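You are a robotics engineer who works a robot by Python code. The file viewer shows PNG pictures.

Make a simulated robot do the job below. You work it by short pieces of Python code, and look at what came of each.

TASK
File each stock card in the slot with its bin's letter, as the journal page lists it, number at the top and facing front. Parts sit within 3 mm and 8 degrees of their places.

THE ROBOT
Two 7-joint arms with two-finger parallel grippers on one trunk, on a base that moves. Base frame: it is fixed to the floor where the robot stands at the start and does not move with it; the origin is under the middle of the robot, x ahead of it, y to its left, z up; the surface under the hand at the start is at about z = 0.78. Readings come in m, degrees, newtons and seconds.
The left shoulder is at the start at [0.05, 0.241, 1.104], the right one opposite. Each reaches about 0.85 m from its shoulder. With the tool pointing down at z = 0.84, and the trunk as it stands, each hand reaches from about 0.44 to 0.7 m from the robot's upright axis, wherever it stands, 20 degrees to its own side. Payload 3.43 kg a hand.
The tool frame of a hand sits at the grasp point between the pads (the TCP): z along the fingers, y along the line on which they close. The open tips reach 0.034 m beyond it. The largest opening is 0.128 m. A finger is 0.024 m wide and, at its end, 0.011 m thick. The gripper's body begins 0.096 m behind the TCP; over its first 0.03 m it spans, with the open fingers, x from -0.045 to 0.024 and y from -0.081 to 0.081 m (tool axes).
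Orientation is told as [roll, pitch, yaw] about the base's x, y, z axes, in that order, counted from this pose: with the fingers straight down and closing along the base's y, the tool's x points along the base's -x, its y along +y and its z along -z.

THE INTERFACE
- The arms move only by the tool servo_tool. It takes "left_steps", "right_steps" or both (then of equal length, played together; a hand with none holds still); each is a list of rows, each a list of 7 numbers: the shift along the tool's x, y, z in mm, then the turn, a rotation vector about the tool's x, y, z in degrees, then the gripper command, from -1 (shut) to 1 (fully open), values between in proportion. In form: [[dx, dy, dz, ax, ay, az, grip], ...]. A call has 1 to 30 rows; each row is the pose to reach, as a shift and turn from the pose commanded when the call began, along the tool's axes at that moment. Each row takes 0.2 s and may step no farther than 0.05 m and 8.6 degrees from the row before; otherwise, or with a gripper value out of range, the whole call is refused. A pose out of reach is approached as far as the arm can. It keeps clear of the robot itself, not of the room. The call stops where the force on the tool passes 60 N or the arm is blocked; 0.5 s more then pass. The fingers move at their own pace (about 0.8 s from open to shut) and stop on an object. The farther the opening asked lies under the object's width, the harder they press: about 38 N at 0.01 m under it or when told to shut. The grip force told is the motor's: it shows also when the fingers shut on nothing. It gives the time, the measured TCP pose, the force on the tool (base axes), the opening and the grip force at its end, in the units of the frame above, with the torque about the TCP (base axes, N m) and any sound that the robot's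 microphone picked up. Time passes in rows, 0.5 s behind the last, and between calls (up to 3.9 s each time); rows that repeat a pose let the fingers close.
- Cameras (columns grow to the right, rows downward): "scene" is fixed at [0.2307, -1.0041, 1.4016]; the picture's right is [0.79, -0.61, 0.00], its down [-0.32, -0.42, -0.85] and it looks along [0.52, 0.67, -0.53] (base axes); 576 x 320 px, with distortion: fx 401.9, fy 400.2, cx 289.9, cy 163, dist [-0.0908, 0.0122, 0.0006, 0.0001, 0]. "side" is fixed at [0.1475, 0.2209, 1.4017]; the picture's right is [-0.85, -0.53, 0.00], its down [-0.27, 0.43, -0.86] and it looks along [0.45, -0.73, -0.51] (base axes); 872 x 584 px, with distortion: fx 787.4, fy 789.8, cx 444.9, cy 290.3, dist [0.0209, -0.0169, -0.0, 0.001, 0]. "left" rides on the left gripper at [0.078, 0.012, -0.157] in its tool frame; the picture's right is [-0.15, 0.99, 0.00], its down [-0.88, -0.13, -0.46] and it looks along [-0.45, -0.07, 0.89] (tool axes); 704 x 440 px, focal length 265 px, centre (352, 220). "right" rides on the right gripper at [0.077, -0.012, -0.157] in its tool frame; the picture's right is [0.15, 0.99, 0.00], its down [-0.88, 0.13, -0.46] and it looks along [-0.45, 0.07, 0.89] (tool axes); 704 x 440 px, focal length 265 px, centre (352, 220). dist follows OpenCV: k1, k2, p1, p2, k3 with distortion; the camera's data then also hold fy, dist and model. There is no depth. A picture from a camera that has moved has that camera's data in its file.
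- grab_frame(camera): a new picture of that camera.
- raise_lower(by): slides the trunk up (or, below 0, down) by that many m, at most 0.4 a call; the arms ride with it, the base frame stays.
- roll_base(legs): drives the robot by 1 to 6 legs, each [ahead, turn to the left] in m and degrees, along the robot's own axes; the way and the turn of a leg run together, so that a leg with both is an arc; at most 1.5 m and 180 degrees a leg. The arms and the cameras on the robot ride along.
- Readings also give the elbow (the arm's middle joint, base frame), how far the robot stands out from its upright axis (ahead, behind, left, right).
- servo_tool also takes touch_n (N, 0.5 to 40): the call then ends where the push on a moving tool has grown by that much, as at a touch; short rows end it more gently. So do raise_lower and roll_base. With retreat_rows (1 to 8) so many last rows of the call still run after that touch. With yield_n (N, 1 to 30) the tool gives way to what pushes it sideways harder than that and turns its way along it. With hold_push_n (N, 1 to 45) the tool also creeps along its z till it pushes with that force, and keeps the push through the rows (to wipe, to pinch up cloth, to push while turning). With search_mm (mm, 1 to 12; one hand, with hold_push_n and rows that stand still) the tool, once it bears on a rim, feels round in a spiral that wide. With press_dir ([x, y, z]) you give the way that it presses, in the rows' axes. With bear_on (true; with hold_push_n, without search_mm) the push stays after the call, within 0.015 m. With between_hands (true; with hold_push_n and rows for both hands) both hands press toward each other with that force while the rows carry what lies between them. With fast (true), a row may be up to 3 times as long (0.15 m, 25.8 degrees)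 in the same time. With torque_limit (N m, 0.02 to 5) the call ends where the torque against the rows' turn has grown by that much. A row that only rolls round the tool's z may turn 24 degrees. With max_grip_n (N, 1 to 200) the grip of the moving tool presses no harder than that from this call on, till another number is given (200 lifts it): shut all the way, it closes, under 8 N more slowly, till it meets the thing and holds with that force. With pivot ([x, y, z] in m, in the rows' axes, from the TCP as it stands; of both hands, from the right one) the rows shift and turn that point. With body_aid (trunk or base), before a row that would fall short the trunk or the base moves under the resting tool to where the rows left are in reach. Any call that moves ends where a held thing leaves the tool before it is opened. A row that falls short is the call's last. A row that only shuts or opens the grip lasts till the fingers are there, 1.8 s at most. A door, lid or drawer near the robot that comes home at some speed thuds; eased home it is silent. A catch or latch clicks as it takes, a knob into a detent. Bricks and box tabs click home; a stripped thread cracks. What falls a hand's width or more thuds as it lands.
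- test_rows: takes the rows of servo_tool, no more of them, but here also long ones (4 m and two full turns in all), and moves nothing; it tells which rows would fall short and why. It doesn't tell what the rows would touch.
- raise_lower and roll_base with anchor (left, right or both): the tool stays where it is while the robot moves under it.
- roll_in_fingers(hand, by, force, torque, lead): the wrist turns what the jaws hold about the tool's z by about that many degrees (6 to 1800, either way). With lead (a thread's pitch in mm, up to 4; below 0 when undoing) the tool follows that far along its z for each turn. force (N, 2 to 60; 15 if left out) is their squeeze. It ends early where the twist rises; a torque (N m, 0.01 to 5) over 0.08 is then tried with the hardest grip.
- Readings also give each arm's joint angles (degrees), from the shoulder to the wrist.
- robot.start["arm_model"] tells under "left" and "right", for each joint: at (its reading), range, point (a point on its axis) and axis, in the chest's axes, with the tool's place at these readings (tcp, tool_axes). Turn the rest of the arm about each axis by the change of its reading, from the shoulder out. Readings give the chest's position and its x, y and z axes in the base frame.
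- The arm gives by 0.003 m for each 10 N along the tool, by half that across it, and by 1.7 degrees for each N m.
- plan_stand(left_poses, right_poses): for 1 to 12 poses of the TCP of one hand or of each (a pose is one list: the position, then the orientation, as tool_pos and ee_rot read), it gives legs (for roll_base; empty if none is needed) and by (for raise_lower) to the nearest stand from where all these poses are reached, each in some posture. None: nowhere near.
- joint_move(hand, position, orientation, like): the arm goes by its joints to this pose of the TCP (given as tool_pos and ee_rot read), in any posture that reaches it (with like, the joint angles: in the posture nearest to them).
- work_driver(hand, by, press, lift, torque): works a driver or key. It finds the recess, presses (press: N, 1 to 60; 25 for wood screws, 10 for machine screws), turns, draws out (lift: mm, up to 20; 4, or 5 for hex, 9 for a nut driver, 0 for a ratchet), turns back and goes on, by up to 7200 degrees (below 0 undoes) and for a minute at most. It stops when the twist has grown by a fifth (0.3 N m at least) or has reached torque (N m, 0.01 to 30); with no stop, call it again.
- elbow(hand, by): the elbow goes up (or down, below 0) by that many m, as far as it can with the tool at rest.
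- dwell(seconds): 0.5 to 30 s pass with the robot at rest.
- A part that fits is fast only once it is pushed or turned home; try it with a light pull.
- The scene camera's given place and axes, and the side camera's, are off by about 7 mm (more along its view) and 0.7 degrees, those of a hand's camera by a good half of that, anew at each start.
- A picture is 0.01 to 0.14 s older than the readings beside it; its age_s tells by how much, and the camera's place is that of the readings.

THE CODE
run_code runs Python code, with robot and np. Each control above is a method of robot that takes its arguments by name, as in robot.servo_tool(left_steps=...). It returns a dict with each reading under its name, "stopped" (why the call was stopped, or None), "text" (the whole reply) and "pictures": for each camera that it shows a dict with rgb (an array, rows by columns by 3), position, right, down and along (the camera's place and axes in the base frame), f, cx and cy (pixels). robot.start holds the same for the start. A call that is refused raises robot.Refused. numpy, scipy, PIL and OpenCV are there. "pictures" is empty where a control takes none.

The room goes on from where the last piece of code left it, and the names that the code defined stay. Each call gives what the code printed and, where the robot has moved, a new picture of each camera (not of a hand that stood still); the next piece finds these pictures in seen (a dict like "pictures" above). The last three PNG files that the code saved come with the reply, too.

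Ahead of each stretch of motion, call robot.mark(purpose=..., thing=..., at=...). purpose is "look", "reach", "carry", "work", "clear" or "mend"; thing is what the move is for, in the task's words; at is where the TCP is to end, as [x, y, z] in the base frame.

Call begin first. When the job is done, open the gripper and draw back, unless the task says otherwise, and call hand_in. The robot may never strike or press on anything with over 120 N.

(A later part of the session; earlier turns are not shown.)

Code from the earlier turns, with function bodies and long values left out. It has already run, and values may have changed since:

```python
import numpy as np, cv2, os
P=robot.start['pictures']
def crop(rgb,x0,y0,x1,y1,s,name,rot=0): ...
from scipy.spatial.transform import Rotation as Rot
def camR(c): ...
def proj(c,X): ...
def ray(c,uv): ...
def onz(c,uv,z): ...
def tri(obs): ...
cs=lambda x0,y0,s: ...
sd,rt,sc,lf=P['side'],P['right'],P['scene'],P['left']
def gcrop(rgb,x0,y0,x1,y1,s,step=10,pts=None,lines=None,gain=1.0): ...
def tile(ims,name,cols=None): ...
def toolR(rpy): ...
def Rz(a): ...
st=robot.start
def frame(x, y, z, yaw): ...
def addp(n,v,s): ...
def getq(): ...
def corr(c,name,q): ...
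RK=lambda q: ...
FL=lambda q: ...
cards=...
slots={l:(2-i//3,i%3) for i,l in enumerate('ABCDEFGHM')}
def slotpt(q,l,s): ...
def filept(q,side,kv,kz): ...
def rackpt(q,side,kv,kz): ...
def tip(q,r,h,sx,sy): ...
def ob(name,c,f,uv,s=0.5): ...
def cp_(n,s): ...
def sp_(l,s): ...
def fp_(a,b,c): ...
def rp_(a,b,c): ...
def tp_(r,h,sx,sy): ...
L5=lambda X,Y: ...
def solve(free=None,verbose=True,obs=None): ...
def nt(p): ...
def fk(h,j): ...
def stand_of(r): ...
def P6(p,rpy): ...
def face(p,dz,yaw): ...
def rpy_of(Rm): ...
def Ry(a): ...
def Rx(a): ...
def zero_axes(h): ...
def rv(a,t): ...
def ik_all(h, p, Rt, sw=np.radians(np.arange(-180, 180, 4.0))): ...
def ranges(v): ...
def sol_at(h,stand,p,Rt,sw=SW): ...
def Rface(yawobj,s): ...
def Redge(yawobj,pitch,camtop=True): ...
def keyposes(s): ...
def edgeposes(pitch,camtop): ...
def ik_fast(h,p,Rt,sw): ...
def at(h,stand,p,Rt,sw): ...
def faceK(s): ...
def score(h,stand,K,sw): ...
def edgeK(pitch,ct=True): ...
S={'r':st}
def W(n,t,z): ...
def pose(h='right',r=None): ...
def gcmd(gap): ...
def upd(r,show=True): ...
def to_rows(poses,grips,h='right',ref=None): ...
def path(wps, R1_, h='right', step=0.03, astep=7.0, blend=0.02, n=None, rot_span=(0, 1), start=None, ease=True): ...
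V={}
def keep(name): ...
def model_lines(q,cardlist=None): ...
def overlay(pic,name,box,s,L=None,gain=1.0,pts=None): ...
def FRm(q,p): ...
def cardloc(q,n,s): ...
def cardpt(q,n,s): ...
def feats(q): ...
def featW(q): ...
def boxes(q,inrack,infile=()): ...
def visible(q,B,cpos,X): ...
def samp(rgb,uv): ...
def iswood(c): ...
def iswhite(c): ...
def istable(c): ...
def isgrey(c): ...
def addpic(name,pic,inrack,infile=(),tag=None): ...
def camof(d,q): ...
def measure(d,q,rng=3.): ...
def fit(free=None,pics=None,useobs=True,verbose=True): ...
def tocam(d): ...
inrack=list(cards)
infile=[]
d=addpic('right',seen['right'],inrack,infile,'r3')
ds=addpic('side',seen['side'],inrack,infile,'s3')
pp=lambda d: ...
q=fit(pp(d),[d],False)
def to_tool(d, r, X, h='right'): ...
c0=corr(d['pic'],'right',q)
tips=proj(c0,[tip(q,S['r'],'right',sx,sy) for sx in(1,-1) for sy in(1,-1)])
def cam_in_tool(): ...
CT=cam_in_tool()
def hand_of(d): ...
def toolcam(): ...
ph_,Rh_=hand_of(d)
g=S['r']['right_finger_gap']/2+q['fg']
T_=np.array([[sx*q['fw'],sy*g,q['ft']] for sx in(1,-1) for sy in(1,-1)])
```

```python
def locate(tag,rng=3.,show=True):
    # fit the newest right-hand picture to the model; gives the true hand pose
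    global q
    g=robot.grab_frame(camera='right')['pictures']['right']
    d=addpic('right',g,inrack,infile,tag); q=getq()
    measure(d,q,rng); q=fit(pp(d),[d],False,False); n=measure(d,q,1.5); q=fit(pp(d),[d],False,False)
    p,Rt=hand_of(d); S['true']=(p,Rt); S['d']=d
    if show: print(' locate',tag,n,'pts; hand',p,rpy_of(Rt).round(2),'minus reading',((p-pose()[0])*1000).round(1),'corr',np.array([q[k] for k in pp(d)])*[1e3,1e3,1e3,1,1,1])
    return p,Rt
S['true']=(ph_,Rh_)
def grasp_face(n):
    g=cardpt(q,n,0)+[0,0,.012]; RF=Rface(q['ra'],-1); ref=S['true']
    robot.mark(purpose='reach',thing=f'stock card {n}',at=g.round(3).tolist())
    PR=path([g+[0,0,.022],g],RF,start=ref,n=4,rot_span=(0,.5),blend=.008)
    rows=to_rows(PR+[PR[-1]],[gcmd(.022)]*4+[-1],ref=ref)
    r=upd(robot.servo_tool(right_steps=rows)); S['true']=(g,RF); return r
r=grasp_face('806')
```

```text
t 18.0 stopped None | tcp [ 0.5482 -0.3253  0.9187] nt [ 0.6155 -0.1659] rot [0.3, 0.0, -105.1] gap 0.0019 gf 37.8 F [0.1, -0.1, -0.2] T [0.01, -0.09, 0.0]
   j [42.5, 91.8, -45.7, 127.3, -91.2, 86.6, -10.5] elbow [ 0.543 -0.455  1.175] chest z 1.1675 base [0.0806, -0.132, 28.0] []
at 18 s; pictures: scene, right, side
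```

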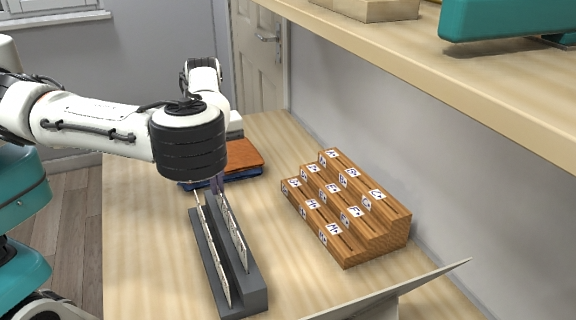

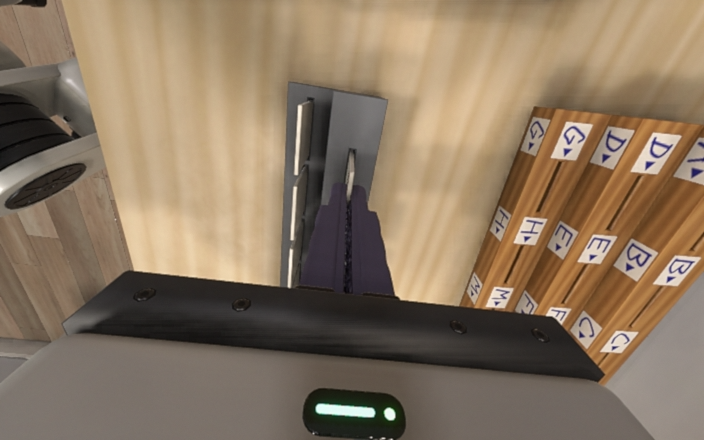

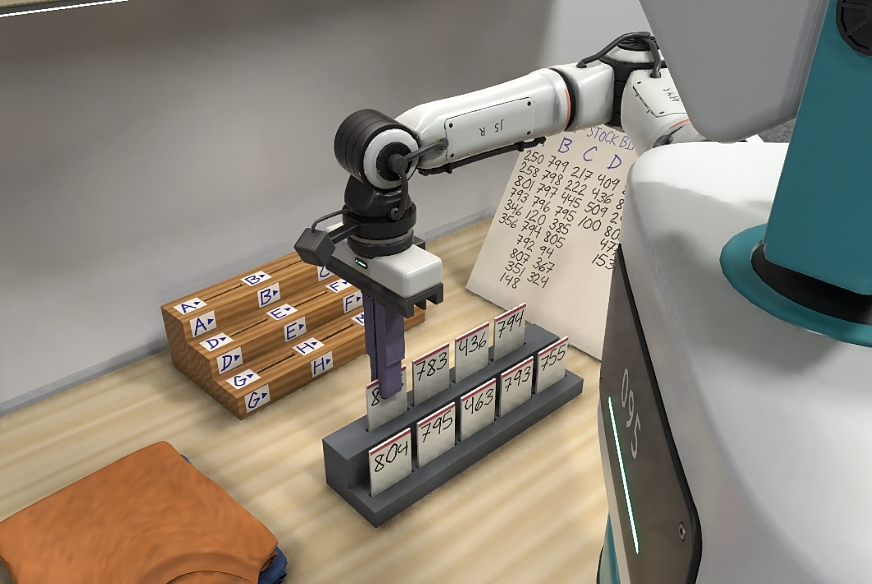

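```python
keep('g806')
c_top=cardpt(q,'806',0); c_ends=np.array([cardpt(q,'806',s) for s in(-1,1)])
inrack.remove('806')
p,Rt=locate('g806')
print('card top in tool',((c_ends-p)@Rt*1000).round(2))
HOLD={'top':(c_top-p)@Rt,'R':Rt.T@FRm(q,'r')[1]}
print(HOLD)
CH=0.078
def hand_for(l,h):
    # hand pose that puts the held card's bottom h above slot l
    Rf=FRm(q,'f')[1]; Rt=HOLD['Rt'](Rf); b=slotc(l)+[0,0,h]
    return b-Rt@HOLD['bot'],Rt
def slotc(l):
    k,j=slots[l]; return FL(q)(q['fu0']+j*q['fp'],(k+.5)*q['fs'],q['fh']+k*q['fdh'])
RFf=Rface(q['fa'],-1)
tgt=slotc('E')+[0,0,.012+CH+.012]
PR=path([p+[0,0,.04],tgt+[0,0,.006],tgt],RFf,start=(p,Rt),step=.028,rot_span=(.2,.9),blend=.012)
rows=to_rows(PR,[-1]*len(PR),ref=(p,Rt));print(len(rows),[ (nt(x[0])*1000).round() for x in PR]);print(robot.test_rows(right_steps=rows)['text'])
gcrop(seen['right']['rgb'],320,135,385,235,12,gain=1.3).save('a.png')
```

```text
locate g806 407 pts; hand [ 0.55   -0.3235  0.9188] [   0.39   -0.14 -105.2 ] minus reading [1.8 1.8 0.1] corr [ 0.7442  0.1574 -0.2335  0.0306 -0.1749  0.022 ]
card top in tool [[ 27.4    0.86  13.37]
 [-26.74   0.58  13.5 ]]
{'top': array([0.0003, 0.0007, 0.0134]), 'R': array([[-1.    , -0.0045, -0.0025],
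       [-0.0045,  1.    ,  0.0068],
       [ 0.0024,  0.0068, -1.    ]])}
15 [array([ 617., -164.,  923.]), array([ 617., -164.,  937.]), array([ 622., -165.,  957.]), array([ 648., -173.,  958.]), array([ 674., -181.,  958.]), array([ 700., -189.,  957.]), array([ 726., -197.,  957.]), array([ 751., -205.,  956.]), array([ 777., -212.,  956.]), array([ 803., -220.,  955.]), array([ 829., -228.,  955.]), array([ 855., -236.,  954.]), array([ 877., -242.,  954.]), array([ 889., -246.,  952.]), array([ 889., -246.,  948.])]
every row is in reach
at 18 s; pictures: scene, side, a.png
```

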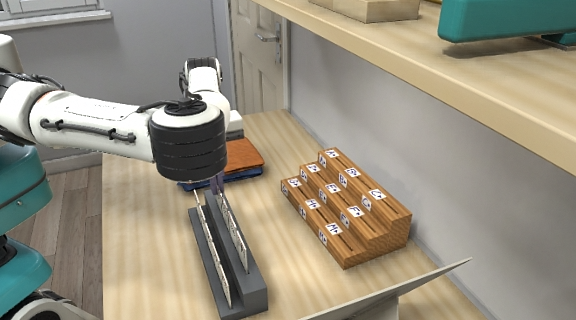

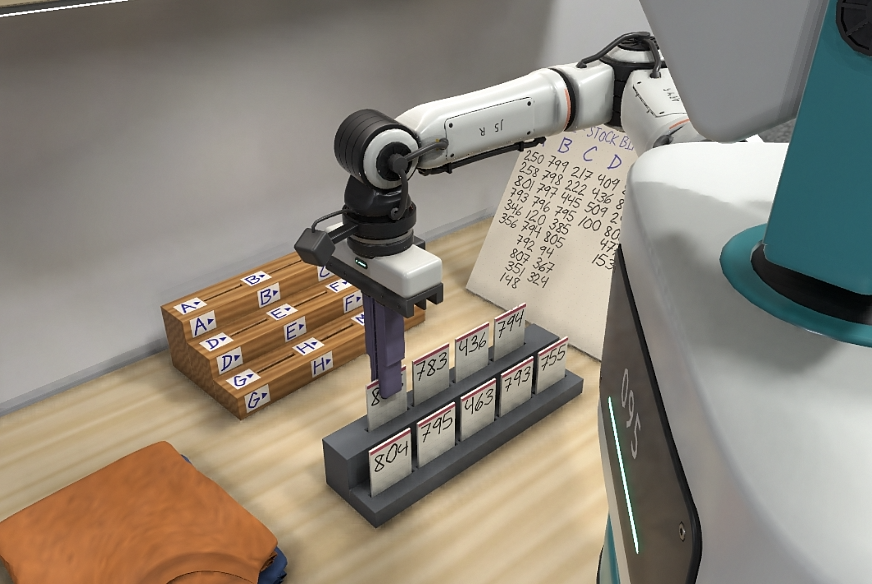

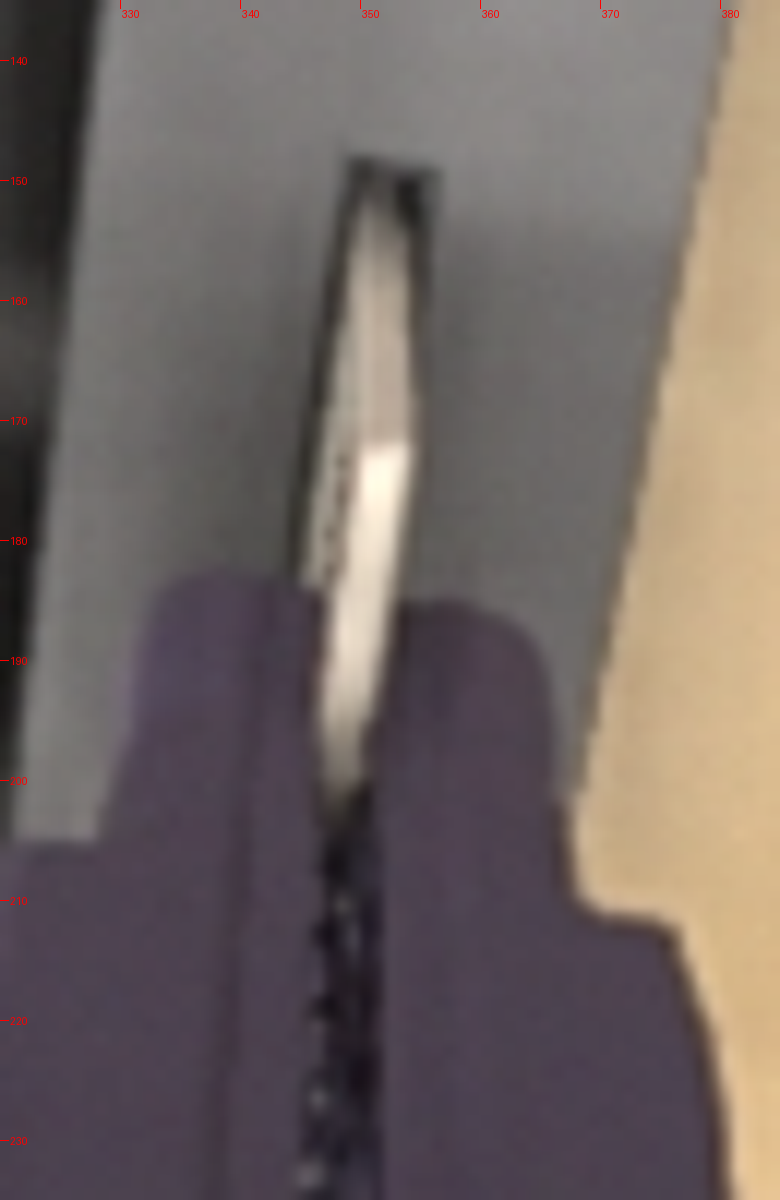

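```python
def flow(start,wps,R1_,vmax=.034,acc=.011,v0=0.,blend=.02,rot=(0,1),slow=None,amax=7.):
    # rows along a rounded polyline with limited change of speed; slow=(first m, v, last m, v)
    p0,Ra=start; pts=[p0]+[np.array(w,float) for w in wps]; dense=[p0]
    bl=np.broadcast_to(blend,len(pts))
    for i in range(1,len(pts)-1):
        a,b,c=pts[i-1:i+2]; la=np.linalg.norm(b-a);lc=np.linalg.norm(c-b); d=min(bl[i],la*(.95 if i==1 else .5),lc*(.95 if i==len(pts)-2 else .5))
        if i==1 and len(pts)==3: d=min(bl[i],la*.95,lc*.95)
        s_,e_=b+(a-b)/la*d,b+(c-b)/lc*d
        dense+=[(1-u)**2*s_+2*u*(1-u)*b+u*u*e_ for u in np.linspace(0,1,13)]
    dense.append(pts[-1]); dense=np.array(dense); cl=np.r_[0,np.cumsum(np.linalg.norm(np.diff(dense,axis=0),axis=1)+1e-9)]; L=cl[-1]
    rvv=Rot.from_matrix(Ra.T@R1_).as_rotvec(); ang=np.degrees(np.linalg.norm(rvv))
    s=np.linspace(0,L,400); v=np.full(400,vmax)
    if ang>1e-3: v=np.where((s>=rot[0]*L-1e-9)&(s<=rot[1]*L+1e-9),np.minimum(v,amax/ang*L*(rot[1]-rot[0])),v)
    if slow: v=np.where(s<slow[0],np.minimum(v,slow[1]),v); v=np.where(s>L-slow[2],np.minimum(v,slow[3]),v)
    v[0]=max(v0,.002);v[-1]=.002; ds=s[1]
    for i in range(1,400): v[i]=min(v[i],np.sqrt(v[i-1]**2+2*acc*ds))
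    for i in range(398,-1,-1): v[i]=min(v[i],np.sqrt(v[i+1]**2+2*acc*ds))
    T=np.r_[0,np.cumsum(ds/((v[1:]+v[:-1])/2))]; n=int(np.ceil(T[-1])); u=np.interp(np.arange(1,n+1)/n*T[-1],T,s)
    return [(np.array([np.interp(x,cl,dense[:,i]) for i in range(3)]),Ra@Rot.from_rotvec(rvv*np.clip((x/L-rot[0])/(rot[1]-rot[0]),0,1)).as_matrix()) for x in u]
PR=flow((p,Rt),[p+[0,0,.044],tgt+[0,0,.012],tgt],RFf,blend=[0,.016,.011,0],rot=(.2,.85),slow=(.03,.013,.015,.012))
rows=to_rows(PR,[-1]*len(PR),ref=(p,Rt));print(len(rows),[tuple((nt(x[0])*1000).round().astype(int).tolist()) for x in PR])
robot.mark(purpose='carry',thing='stock card 806 to slot E',at=(slotc('E')+[0,0,.067]).round(3).tolist())
r=upd(robot.servo_tool(right_steps=rows))
p,Rt=locate('hE');print('aim',tgt,rpy_of(RFf))
```

```text
14 [(617, -164, 926), (617, -164, 939), (617, -164, 953), (634, -169, 963), (664, -178, 962), (696, -188, 962), (729, -198, 962), (762, -208, 961), (794, -217, 961), (827, -227, 960), (857, -236, 960), (878, -243, 960), (888, -246, 955), (889, -246, 948)]
t 21.3 stopped None | tcp [ 0.7895 -0.4761  0.9471] nt [ 0.8884 -0.2462] rot [-0.4, 0.1, -102.5] gap 0.0019 gf 37.9 F [-0.2, 0.7, -0.5] T [0.0, -0.02, -0.02]
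   j [67.2, 63.7, -42.1, 48.6, -115.8, 103.3, -71.5] elbow [ 0.608 -0.338  1.125] chest z 1.1675 base [0.0806, -0.132, 28.0] []
 locate hE 176 pts; hand [ 0.7914 -0.4745  0.9459] [  -0.3     0.07 -102.46] minus reading [ 1.9  1.6 -1.2] corr [ 1.6401 -1.9408 -0.1353 -0.0501 -0.0919  0.0874]
aim [ 0.7905 -0.4764  0.9478] [   0.        0.     -102.1865]
at 21 s; pictures: scene, right, side
```

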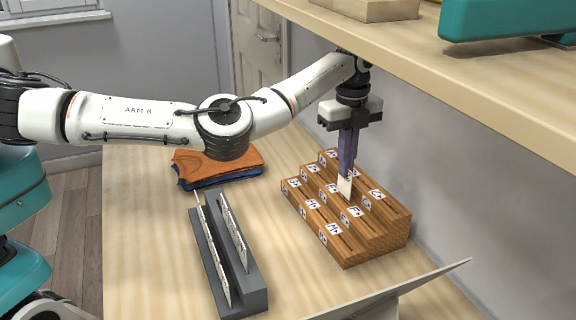

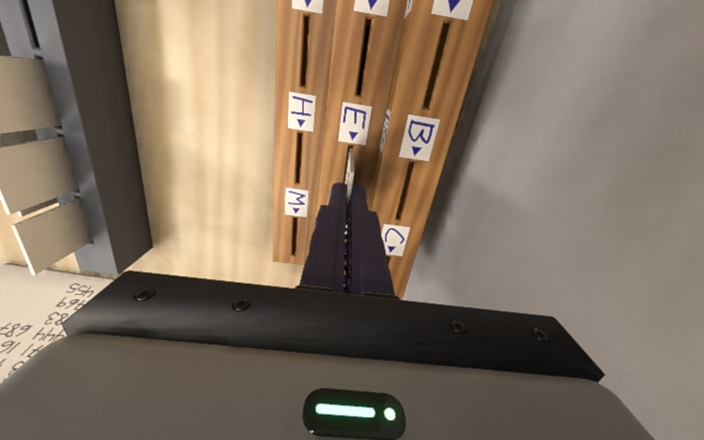

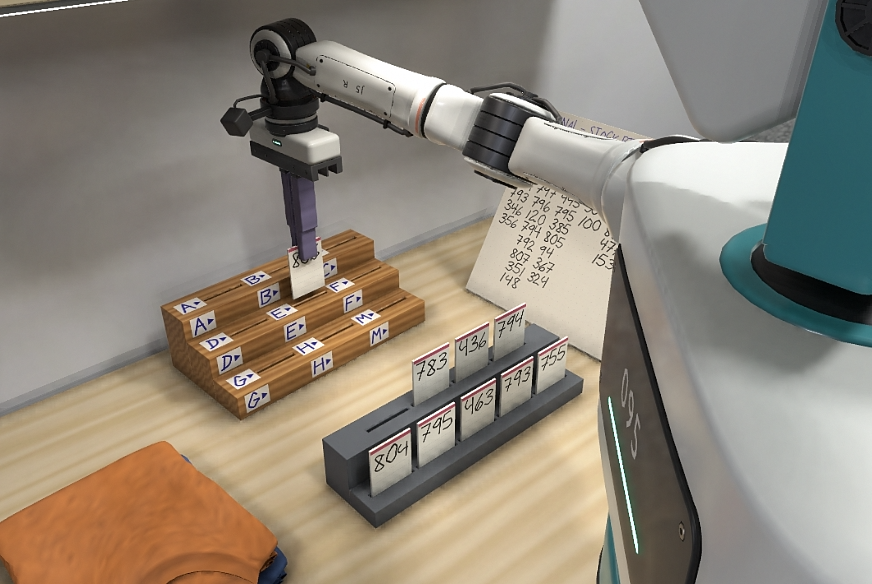

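```python
keep('hE'); d=S['d']; c=camof(d,q)
ends=lambda l,h=.029:[FL(q)(q['fu0']+slots[l][1]*q['fp']+s*h,(slots[l][0]+.5)*q['fs'],q['fh']+slots[l][0]*q['fdh']) for s in(-1,1)]
def heldpts(p,Rt,top=.0134,H=.078,xo=0.): return np.array([p+Rt@[xo+sx*.027,0,top+z] for sx in(1,-1) for z in(0,H)])
pts=proj(c,np.r_[ends('E'),ends('D'),ends('H'),heldpts(p,Rt)])
tile([gcrop(seen['right']['rgb'],325,95,385,205,11,pts=pts,gain=1.2),gcrop(seen['right']['rgb'],335,5,395,115,11,pts=pts,gain=1.2)],'a.png')
cS=corr(seen['side'],'side',q); cC=corr(seen['scene'],'scene',q)
tile([gcrop(seen['side']['rgb'],275,230,340,320,11,pts=proj(cS,np.r_[ends('E'),heldpts(p,Rt)])),gcrop(seen['scene']['rgb'],318,155,368,220,15,pts=proj(cC,np.r_[ends('E'),heldpts(p,Rt)]))],'b.png')
print((np.array(ends('E'))-p)@Rt*1000)
```

```text
[[ 26.8138  -0.0724 100.1818]
 [-31.1855   0.2087 100.1079]]
at 21 s; pictures: a.png, b.png
```

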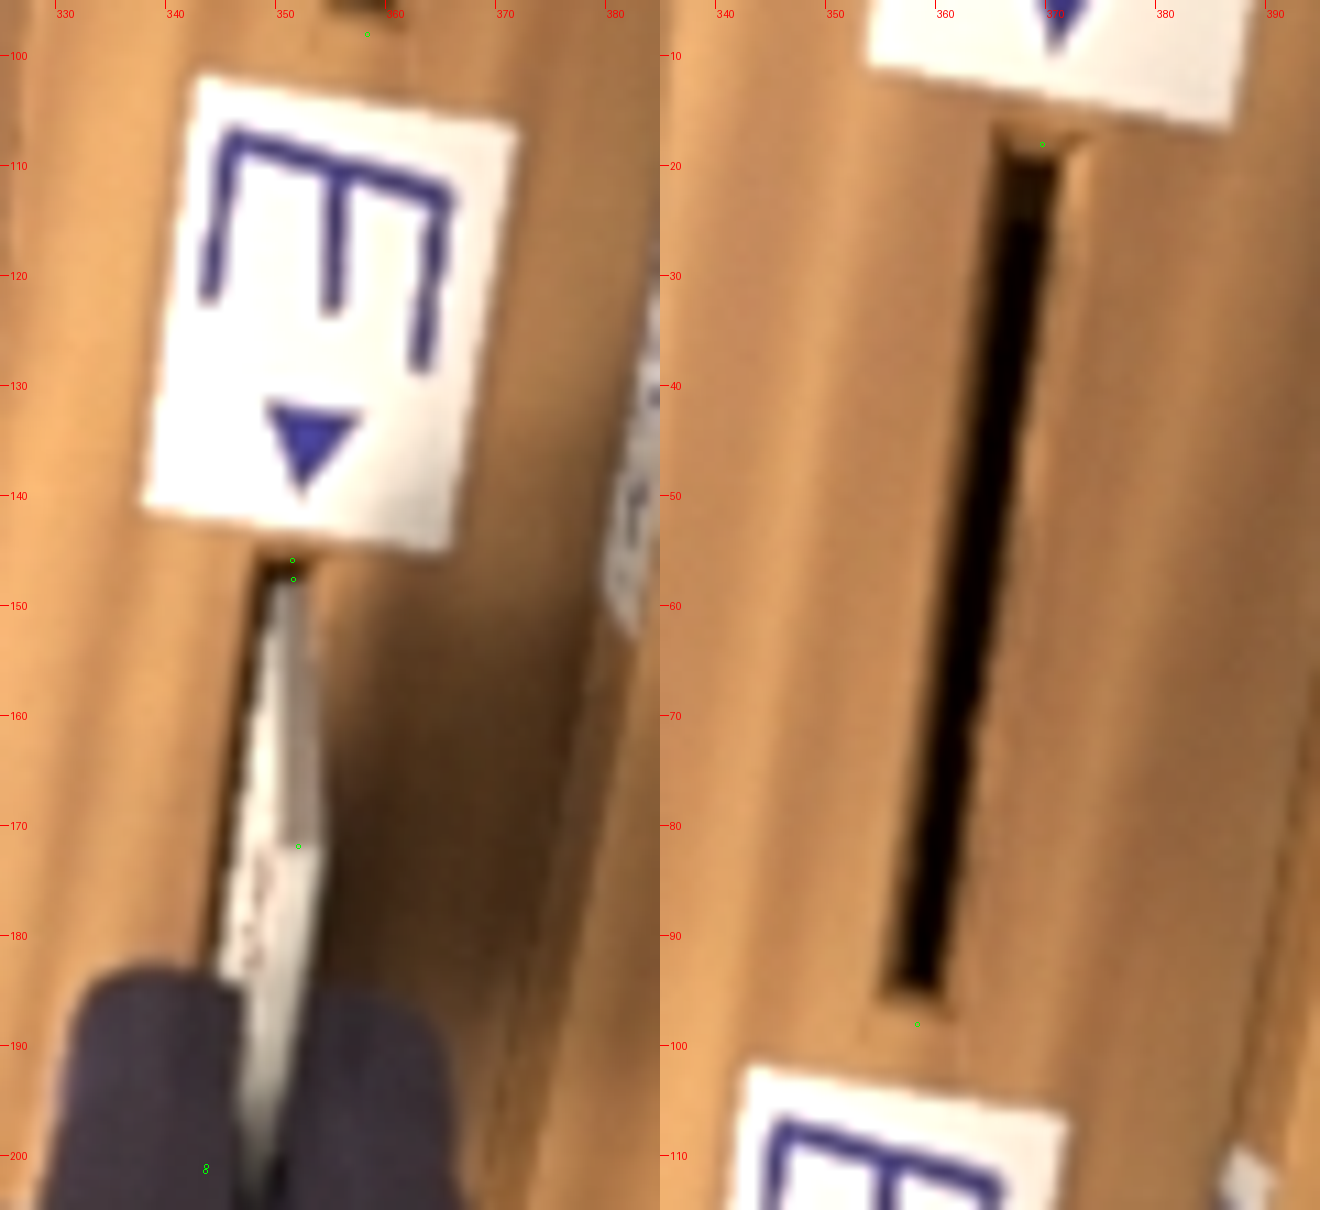

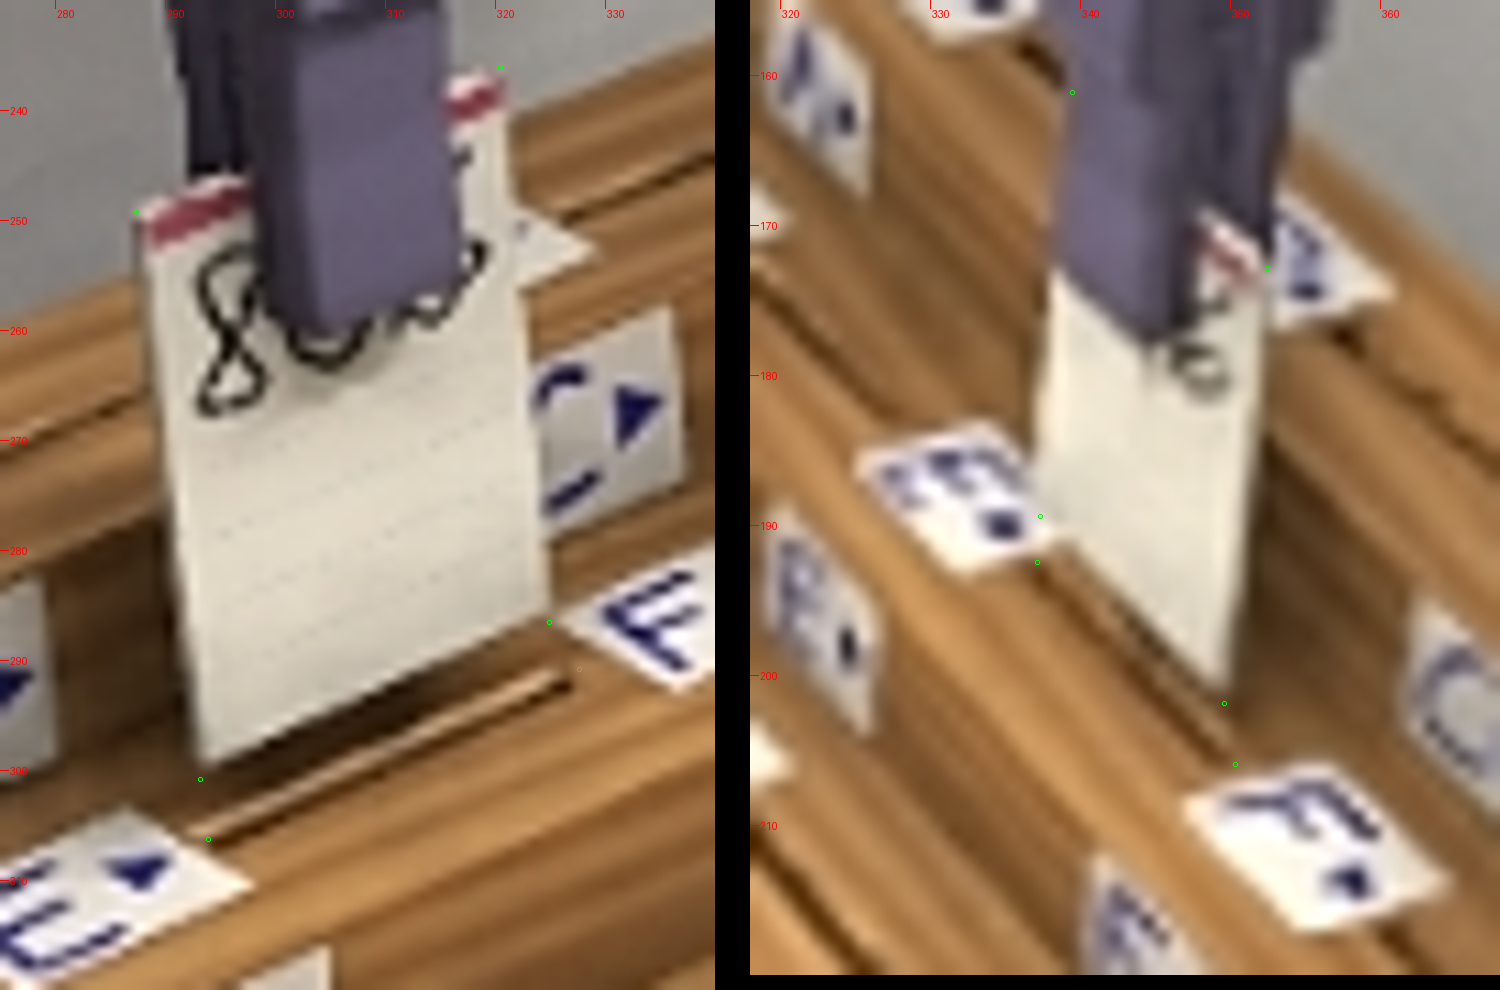

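```python
def slotc(l):
    k,j=slots[l]; return FL(q)(q['fu0']-.0008+j*q['fp'],(k+.5)*q['fs'],q['fh']+k*q['fdh'])
foot=np.array([.0005,-.0004,.0889])
RFf=Rface(q['fa'],-1)
hs=[.006,.003]+list(np.arange(0,-.0301,-.0025))
PR=[(slotc('E')+[0,0,h]-RFf@foot,RFf) for h in hs]
rows=to_rows(PR,[-1]*len(PR),ref=(p,Rt));print(np.array(rows)[[0,1,-1]])
r=upd(robot.servo_tool(right_steps=rows,touch_n=5));print(r['text'][:300])
p,Rt=locate('iE');f=p+Rt@foot-slotc('E');print('foot rel. slot (u,v,w)',f@FRm(q,'f')[1]*1000)
```

```text
[[-1.7654 -0.0253  5.2445 -0.2969 -0.0723 -0.2778 -1.    ]
 [-1.7692 -0.0097  8.2445 -0.2969 -0.0723 -0.2778 -1.    ]
 [-1.8104  0.1613 41.244  -0.2969 -0.0723 -0.2778 -1.    ]]
t 23.0 stopped stopped in row 6 (right hand): the force on the tool changed by as much as was asked; the commanded pose now lies on the row's line, as far along as the tool got | tcp [ 0.7895 -0.479   0.9359] nt [ 0.8892 -0.249 ] rot [0.0, 0.0, -102.1] gap 0.0019 gf 38.0 F [-0.6, 1.1, 2.2] T [-0.01, 0.13, -0.05]
   j [65.2, 64.1, -42.2, 49.1, -115.0, 101.4, -71.8] elbow [ 0.607 -0.344  1.121] chest z 1.1675 base [0.0806, -0.132, 28.0] []
t: 23.0
left_tool_pos: [0.1568, 0.3606, 0.999]
left_ee_rot: [-0.3, -0.1, 83.0]
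left_wrist_force: [0.2, 0.5, -0.3]
left_wrist_torque: [-0.02, -0.01, 0.02]
left_finger_gap: 0.128
left_gripper_force: 0.1
left_joint angles: [107.1, 94.3, -91.7, 129.1, -81.3, 102.4, -89.4]
left_elbow: [-0.1362, 0.3794, 1
 locate iE 158 pts; hand [ 0.791  -0.4764  0.9337] [   0.03   -0.18 -102.03] minus reading [ 1.5  2.6 -2.2] corr [ 1.0443 -0.1127 -1.1359 -0.0005 -0.      0.012 ]
foot rel. slot (u,v,w) [ 0.3804  0.1453 -0.9366]
at 23 s; pictures: scene, right, side
```

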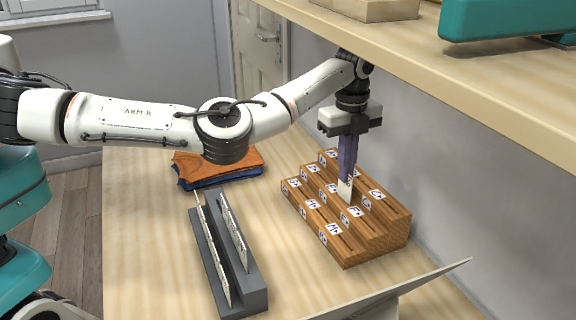

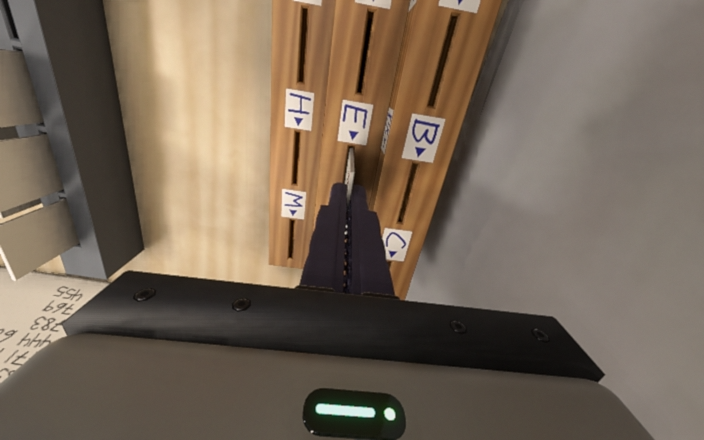

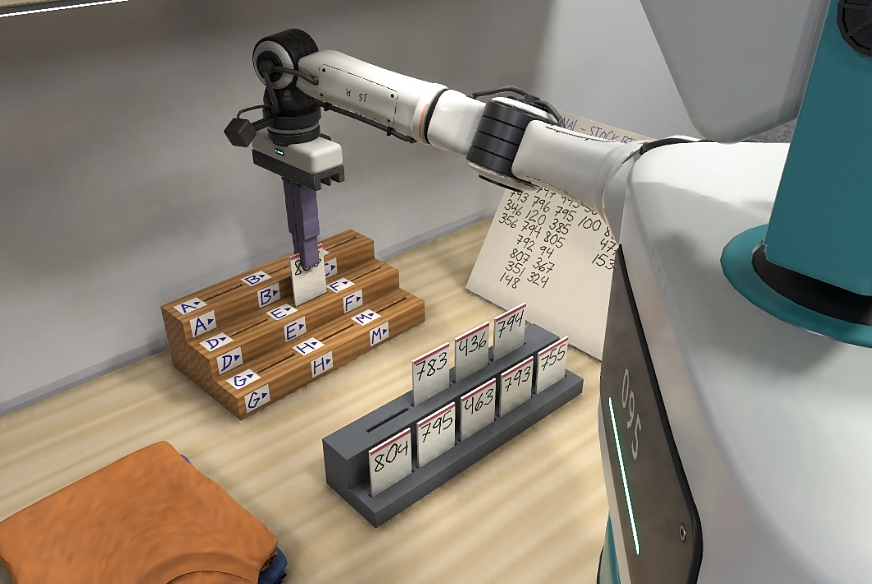

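```python
keep('iE'); c=camof(S['d'],q)
ends=lambda l,h=.0275:[slotc(l)+s*h*FRm(q,'f')[1][:,0] for s in(-1,1)]
pts=proj(c,np.r_[ends('E'),ends('D'),heldpts(p,Rt,H=.0755)])
tile([gcrop(seen['right']['rgb'],330,130,375,200,16,pts=pts,gain=1.2),gcrop(seen['side']['rgb'],285,275,335,320,16)],'a.png')
rgb=seen['right']['rgb'].astype(float)
# profiles across and along slot D
o,Rf=FRm(q,'f'); cD=slotc('D')
vs=np.arange(-6,6.01,.5)
print('across',vs);print(np.mean([samp(rgb,proj(c,cD+Rf[:,0]*u+np.outer(vs/1000,Rf[:,1])))[:,0] for u in np.linspace(-.015,.015,15)],0).round())
for s_ in(-1,1):
    us=np.arange(24,33.01,.5)*s_;print(us);print(samp(rgb,proj(c,cD+np.outer(us/1000,Rf[:,0])))[:,0].round())
```

```text
across [-6.  -5.5 -5.  -4.5 -4.  -3.5 -3.  -2.5 -2.  -1.5 -1.  -0.5  0.   0.5  1.   1.5  2.   2.5  3.   3.5  4.   4.5  5.   5.5  6. ]
[149. 151. 152. 148. 135. 112.  87.  61.  36.  18.   7.   5.   7.  16.  39.  70. 100. 121. 128. 130. 130. 128. 126. 126. 128.]
[-24.  -24.5 -25.  -25.5 -26.  -26.5 -27.  -27.5 -28.  -28.5 -29.  -29.5 -30.  -30.5 -31.  -31.5 -32.  -32.5 -33. ]
[ 24.  25.  25.  25.  25.  27.  48.  85. 110. 126. 137. 148. 150. 158. 187. 211. 218. 217. 211.]
[24.  24.5 25.  25.5 26.  26.5 27.  27.5 28.  28.5 29.  29.5 30.  30.5 31.  31.5 32.  32.5 33. ]
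[  6.   7.   9.   9.   9.  11.  32.  56.  84. 103. 121. 140. 148. 153. 155. 154. 153. 153. 150.]
at 23 s; pictures: a.png
```

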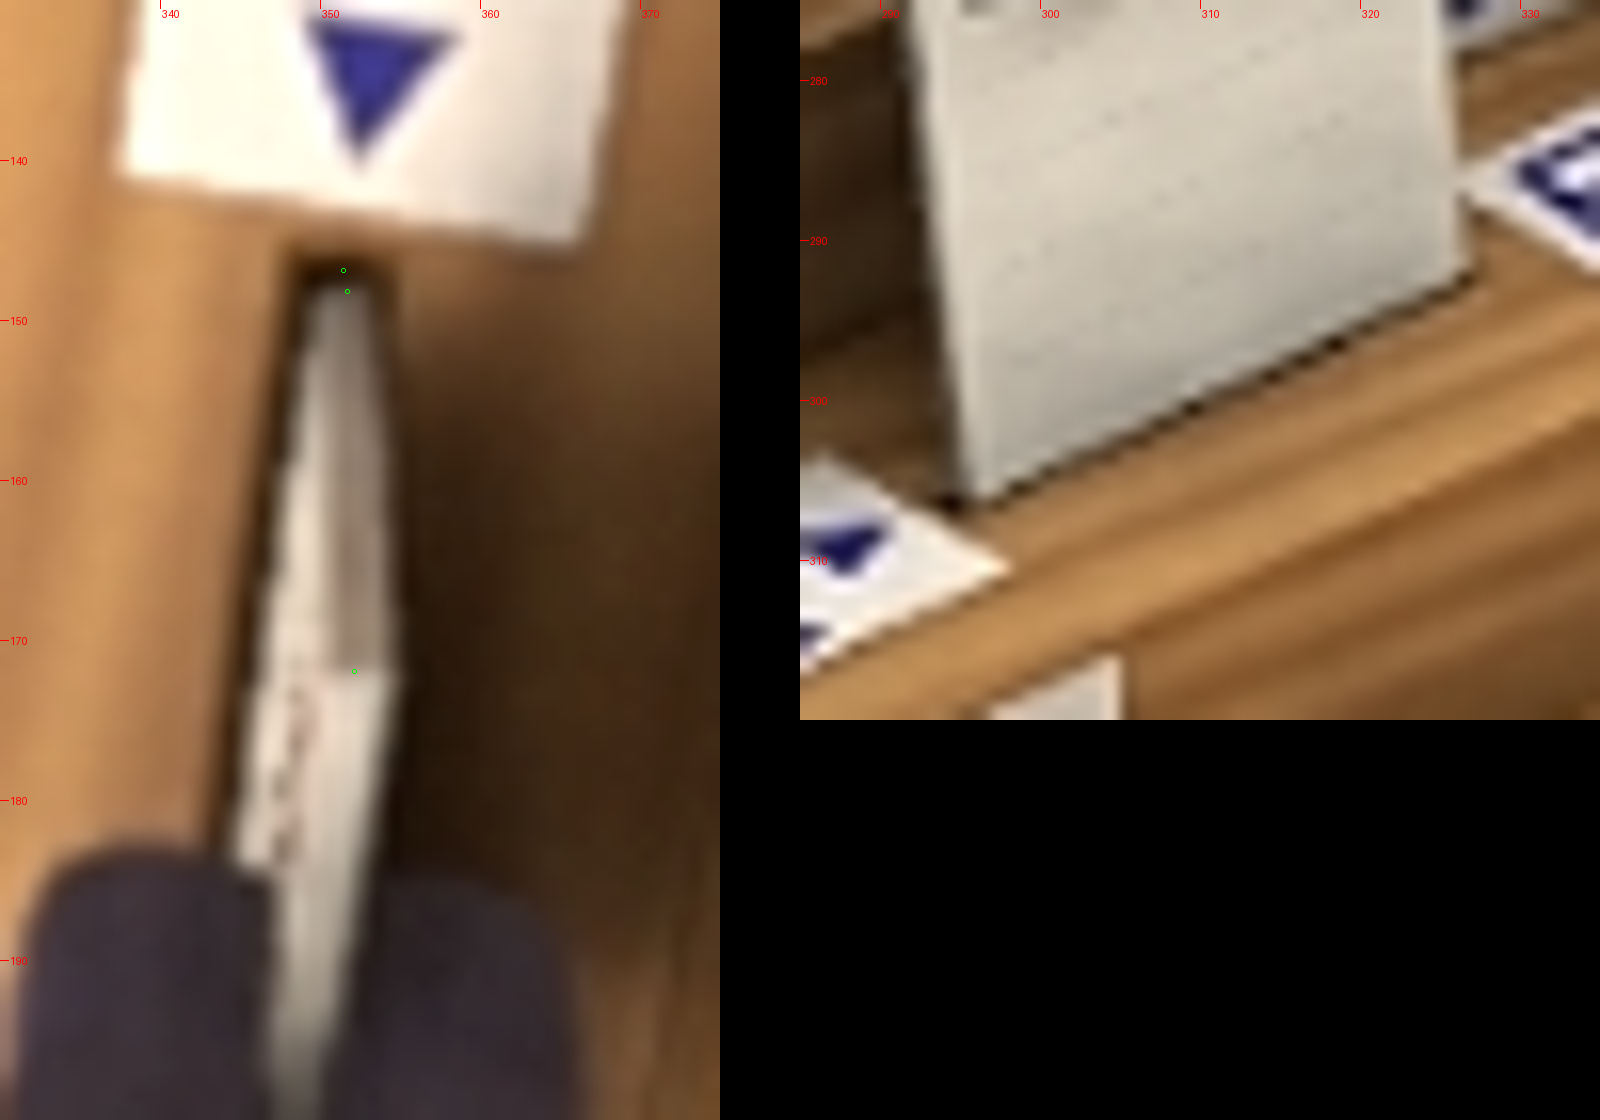

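```python
def slotc(l):
    k,j=slots[l]; return FL(q)(q['fu0']-.0008+j*q['fp'],(k+.5)*q['fs']-.0004,q['fh']+k*q['fdh'])
foot=np.array([-.0001,-.0004,.0889])
hs=[-.001]+list(np.arange(-.003,-.0301,-.0025))
PR=[(slotc('E')+[0,0,h]-RFf@foot,RFf) for h in hs]
rows=to_rows(PR,[-1]*len(PR),ref=(p,Rt));print(np.array(rows)[[0,1,-1]])
r=upd(robot.servo_tool(right_steps=rows,touch_n=7))
p,Rt=locate('iE2');f=p+Rt@foot-slotc('E');print('foot rel. slot (u,v,w)',f@FRm(q,'f')[1]*1000)
```

```text
[[ 0.7055 -0.4996  0.0622  0.0288  0.1776  0.1611 -1.    ]
 [ 0.7117 -0.5006  2.0622  0.0288  0.1776  0.1611 -1.    ]
 [ 0.7892 -0.5131 27.0621  0.0288  0.1776  0.1611 -1.    ]]
t 26.1 stopped stopped in row 12 (right hand): the force on the tool changed by as much as was asked; the commanded pose now lies on the row's line, as far along as the tool got | tcp [ 0.7886 -0.4789  0.9114] nt [ 0.8883 -0.2492] rot [0.2, 0.1, -102.1] gap 0.0019 gf 37.6 F [-0.8, -0.5, 2.7] T [-0.1, 0.09, 0.01]
   j [61.8, 64.3, -42.1, 49.5, -113.5, 98.3, -71.3] elbow [ 0.605 -0.346  1.113] chest z 1.1675 base [0.0806, -0.132, 28.0] []
 locate iE2 159 pts; hand [ 0.7906 -0.4756  0.9115] [   0.23    0.2  -102.  ] minus reading [2.  3.3 0.1] corr [ 1.0935 -1.5884 -0.9852 -0.0909 -0.2387  0.0237]
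foot rel. slot (u,v,w) [ -0.2632   0.3246 -23.2118]
at 26 s; pictures: scene, right, side
```

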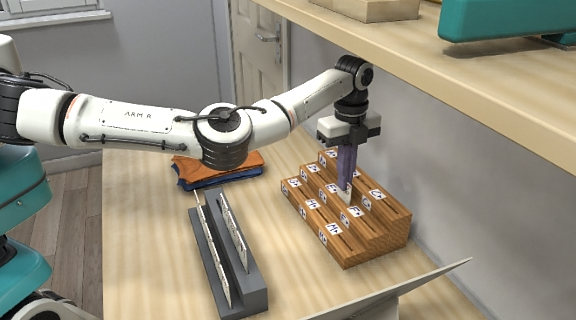

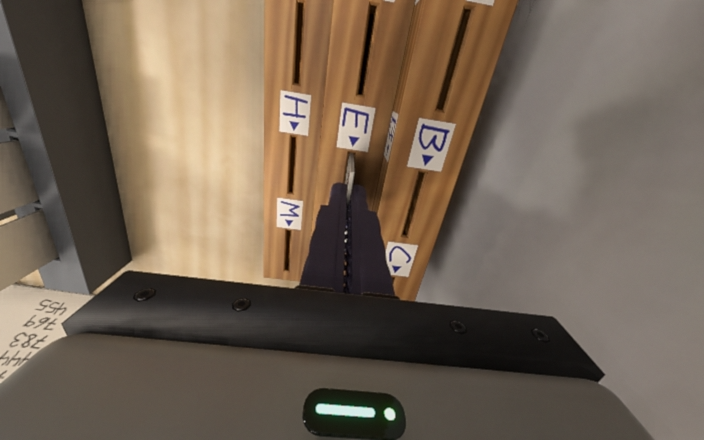

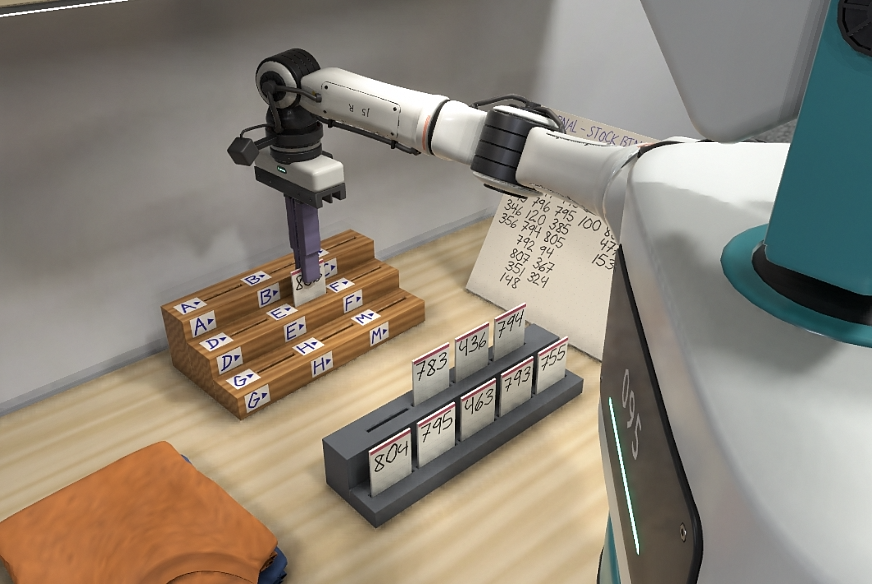

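```python
def release(n,l):
    p,Rt=S['true']; up=.040
    robot.mark(purpose='clear',thing=f'stock card {n} in slot {l}',at=(p+[0,0,up]).round(3).tolist())
    PR=[(p+[0,0,h],Rt) for h in (0,.007,.02,.033,up)]
    r=upd(robot.servo_tool(right_steps=to_rows(PR,[gcmd(.022)]*5,ref=(p,Rt)))); infile.append(l)
    return locate('c'+l)
def stripe(pic,cam,A_,B_):
    # height of the red stripe's middle under the given top line, at both ends (mm)
    rgb=pic['rgb'].astype(float); hs=np.arange(-.012,.0081,.00025); out=[]
    for al in (np.linspace(.08,.3,6),np.linspace(.7,.92,6)):
        pf=np.mean([samp(rgb,proj(cam,A_+a*(B_-A_)+np.outer(hs,[0,0,1]))) for a in al],0); red=(pf[:,0]-pf[:,1])-(pf[:,1]-pf[:,2]); w=np.clip(red-red.max()*.5,0,None)
        out.append(round(float(w@hs/w.sum()*1000),2) if red.max()>15 else None)
    return out
def check_file(ls,pic=None):
    pic=pic or robot.grab_frame(camera='side')['pictures']['side']; cS=corr(pic,'side',q); u=FRm(q,'f')[1][:,0]*.027
    for l in ls: print(' slot',l,'stripe vs 52 mm top',stripe(pic,cS,slotc(l)+[0,0,.052]-u,slotc(l)+[0,0,.052]+u))
    for n in inrack[:3]: print(' rack',n,stripe(pic,cS,cardpt(q,n,-1),cardpt(q,n,1)))
    return pic
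p,Rt=release('806','E'); pic=check_file(['E'])
gcrop(pic['rgb'],270,220,345,320,10).save('a.png')
```

```text
t 28.0 stopped None | tcp [ 0.7892 -0.4804  0.9514] nt [ 0.8893 -0.2505] rot [0.2, 0.1, -102.1] gap 0.0219 gf 0.0 F [0.6, -0.4, -0.6] T [0.03, 0.0, -0.03]
   j [67.4, 64.5, -42.5, 49.6, -115.2, 103.4, -71.6] elbow [ 0.607 -0.341  1.125] chest z 1.1675 base [0.0806, -0.132, 28.0] []
 locate cE 176 pts; hand [ 0.7904 -0.4769  0.9508] [   0.2     0.02 -102.08] minus reading [ 1.2  3.5 -0.6] corr [ 2.1205 -0.2704 -0.3044  0.0429 -0.0445  0.0383]
 slot E stripe vs 52 mm top [-3.09, -3.03]
 rack 804 [-3.88, -3.87]
 rack 795 [-3.84, -3.88]
 rack 463 [-3.84, -3.9]
at 28 s; pictures: scene, right, side, a.png
```

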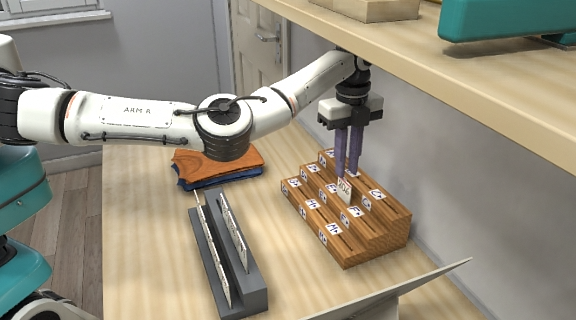

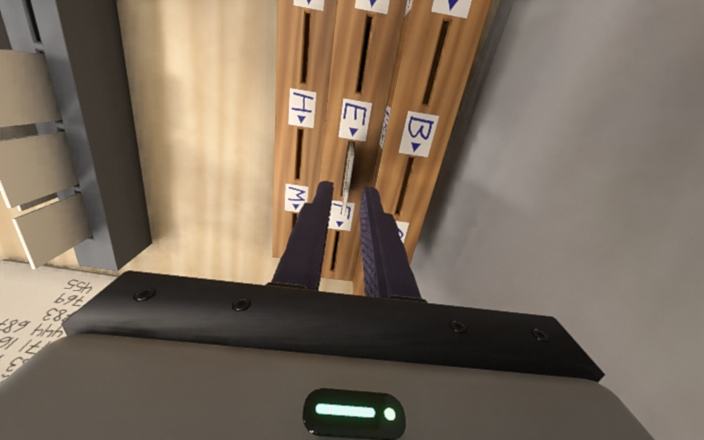

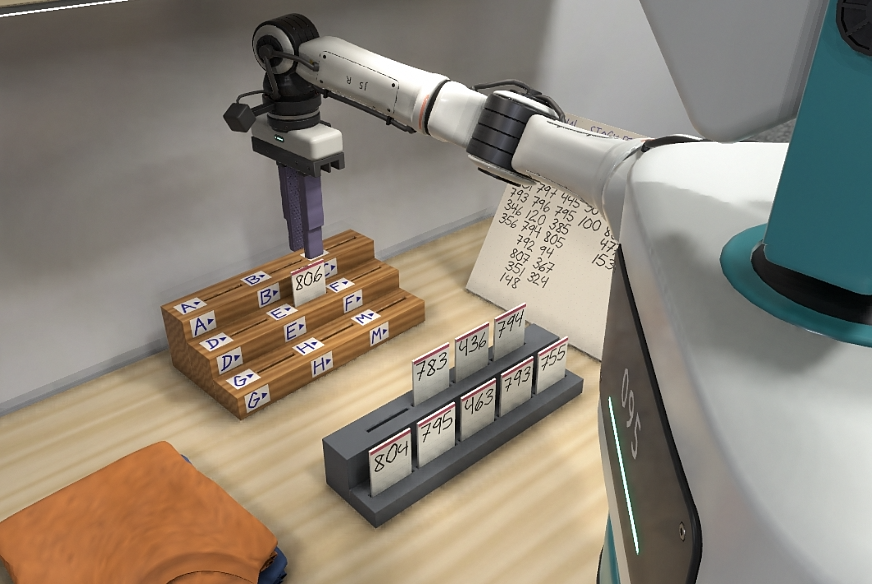

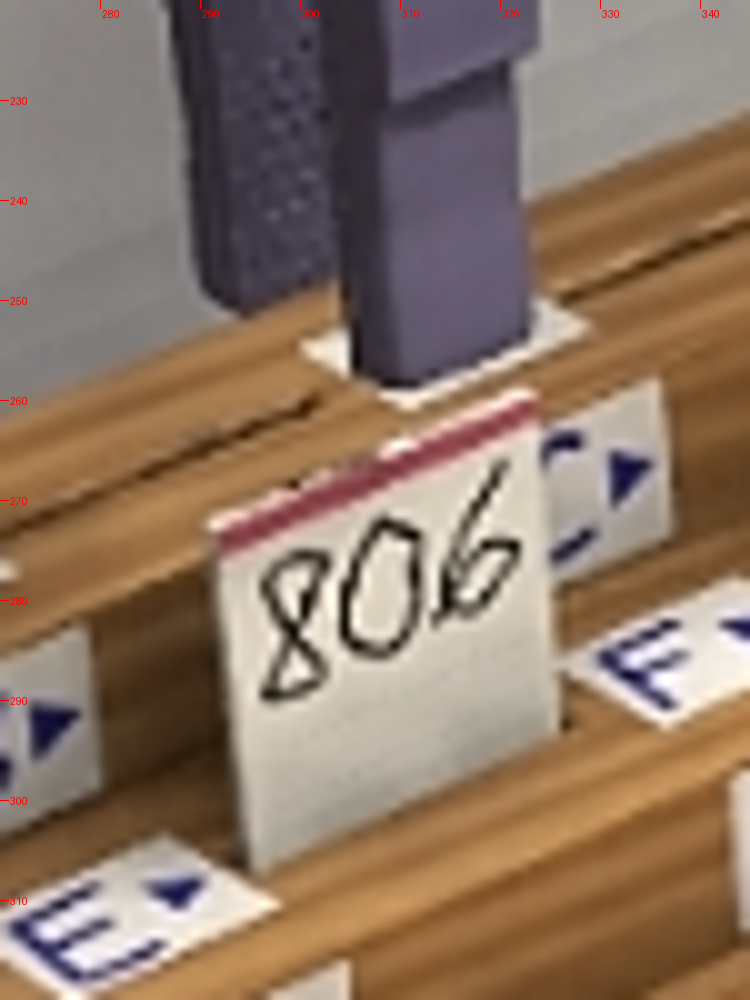

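```python
def pick_face(n,via=(),bias=(0,0,0)):
    g=cardpt(q,n,0)+[0,0,.012]; RF=Rface(q['ra'],-1); ref=S['true']; g_=g+np.array(bias)
    robot.mark(purpose='reach',thing=f'stock card {n}',at=g.round(3).tolist())
    wps=list(via)+[g_+[0,0,.045],g_]
    PR=flow(ref,wps,RF,vmax=.04,blend=[0]+[.04]*len(via)+[.016,0],rot=(0,.8),slow=(0,1,.05,.016))
    rows=to_rows(PR+[PR[-1]],[gcmd(.022)]*len(PR)+[-1],ref=ref)
    r=upd(robot.servo_tool(right_steps=rows))
    ct=cardpt(q,n,0); inrack.remove(n); p,Rt=locate('g'+n)
    top=(ct-p)@Rt; ft=(ct-[0,0,.0755]-p)@Rt; HOLD.update(n=n,top=top,foot=np.array([ft[0]-.0006,-.0004,ft[2]]),tilt=np.degrees(np.arctan2(ft[0]-top[0],.0755)))
    print(' card top in tool',(top*1000).round(2),'foot',(ft*1000).round(2),'tilt',HOLD['tilt'].round(2)); return r
r=pick_face('436')
```

```text
t 31.7 stopped None | tcp [ 0.5153 -0.4474  0.9191] nt [ 0.6166 -0.2923] rot [-0.2, 0.3, -105.8] gap 0.0019 gf 38.6 F [-0.3, -0.2, 0.7] T [0.0, 0.02, 0.0]
   j [44.6, 120.4, -63.7, 127.7, -80.9, 65.8, -35.7] elbow [ 0.441 -0.508  1.274] chest z 1.1677 base [0.0806, -0.132, 28.0] []
 locate g436 288 pts; hand [ 0.5178 -0.4466  0.918 ] [  -0.2     0.05 -105.65] minus reading [ 2.5  0.8 -1.1] corr [ 1.0081 -0.821  -0.2402  0.0833 -0.0359 -0.0124]
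 card top in tool [-0.38 -0.99 12.63] foot [-0.44 -0.72 88.13] tilt -0.05
at 32 s; pictures: scene, right, side
```

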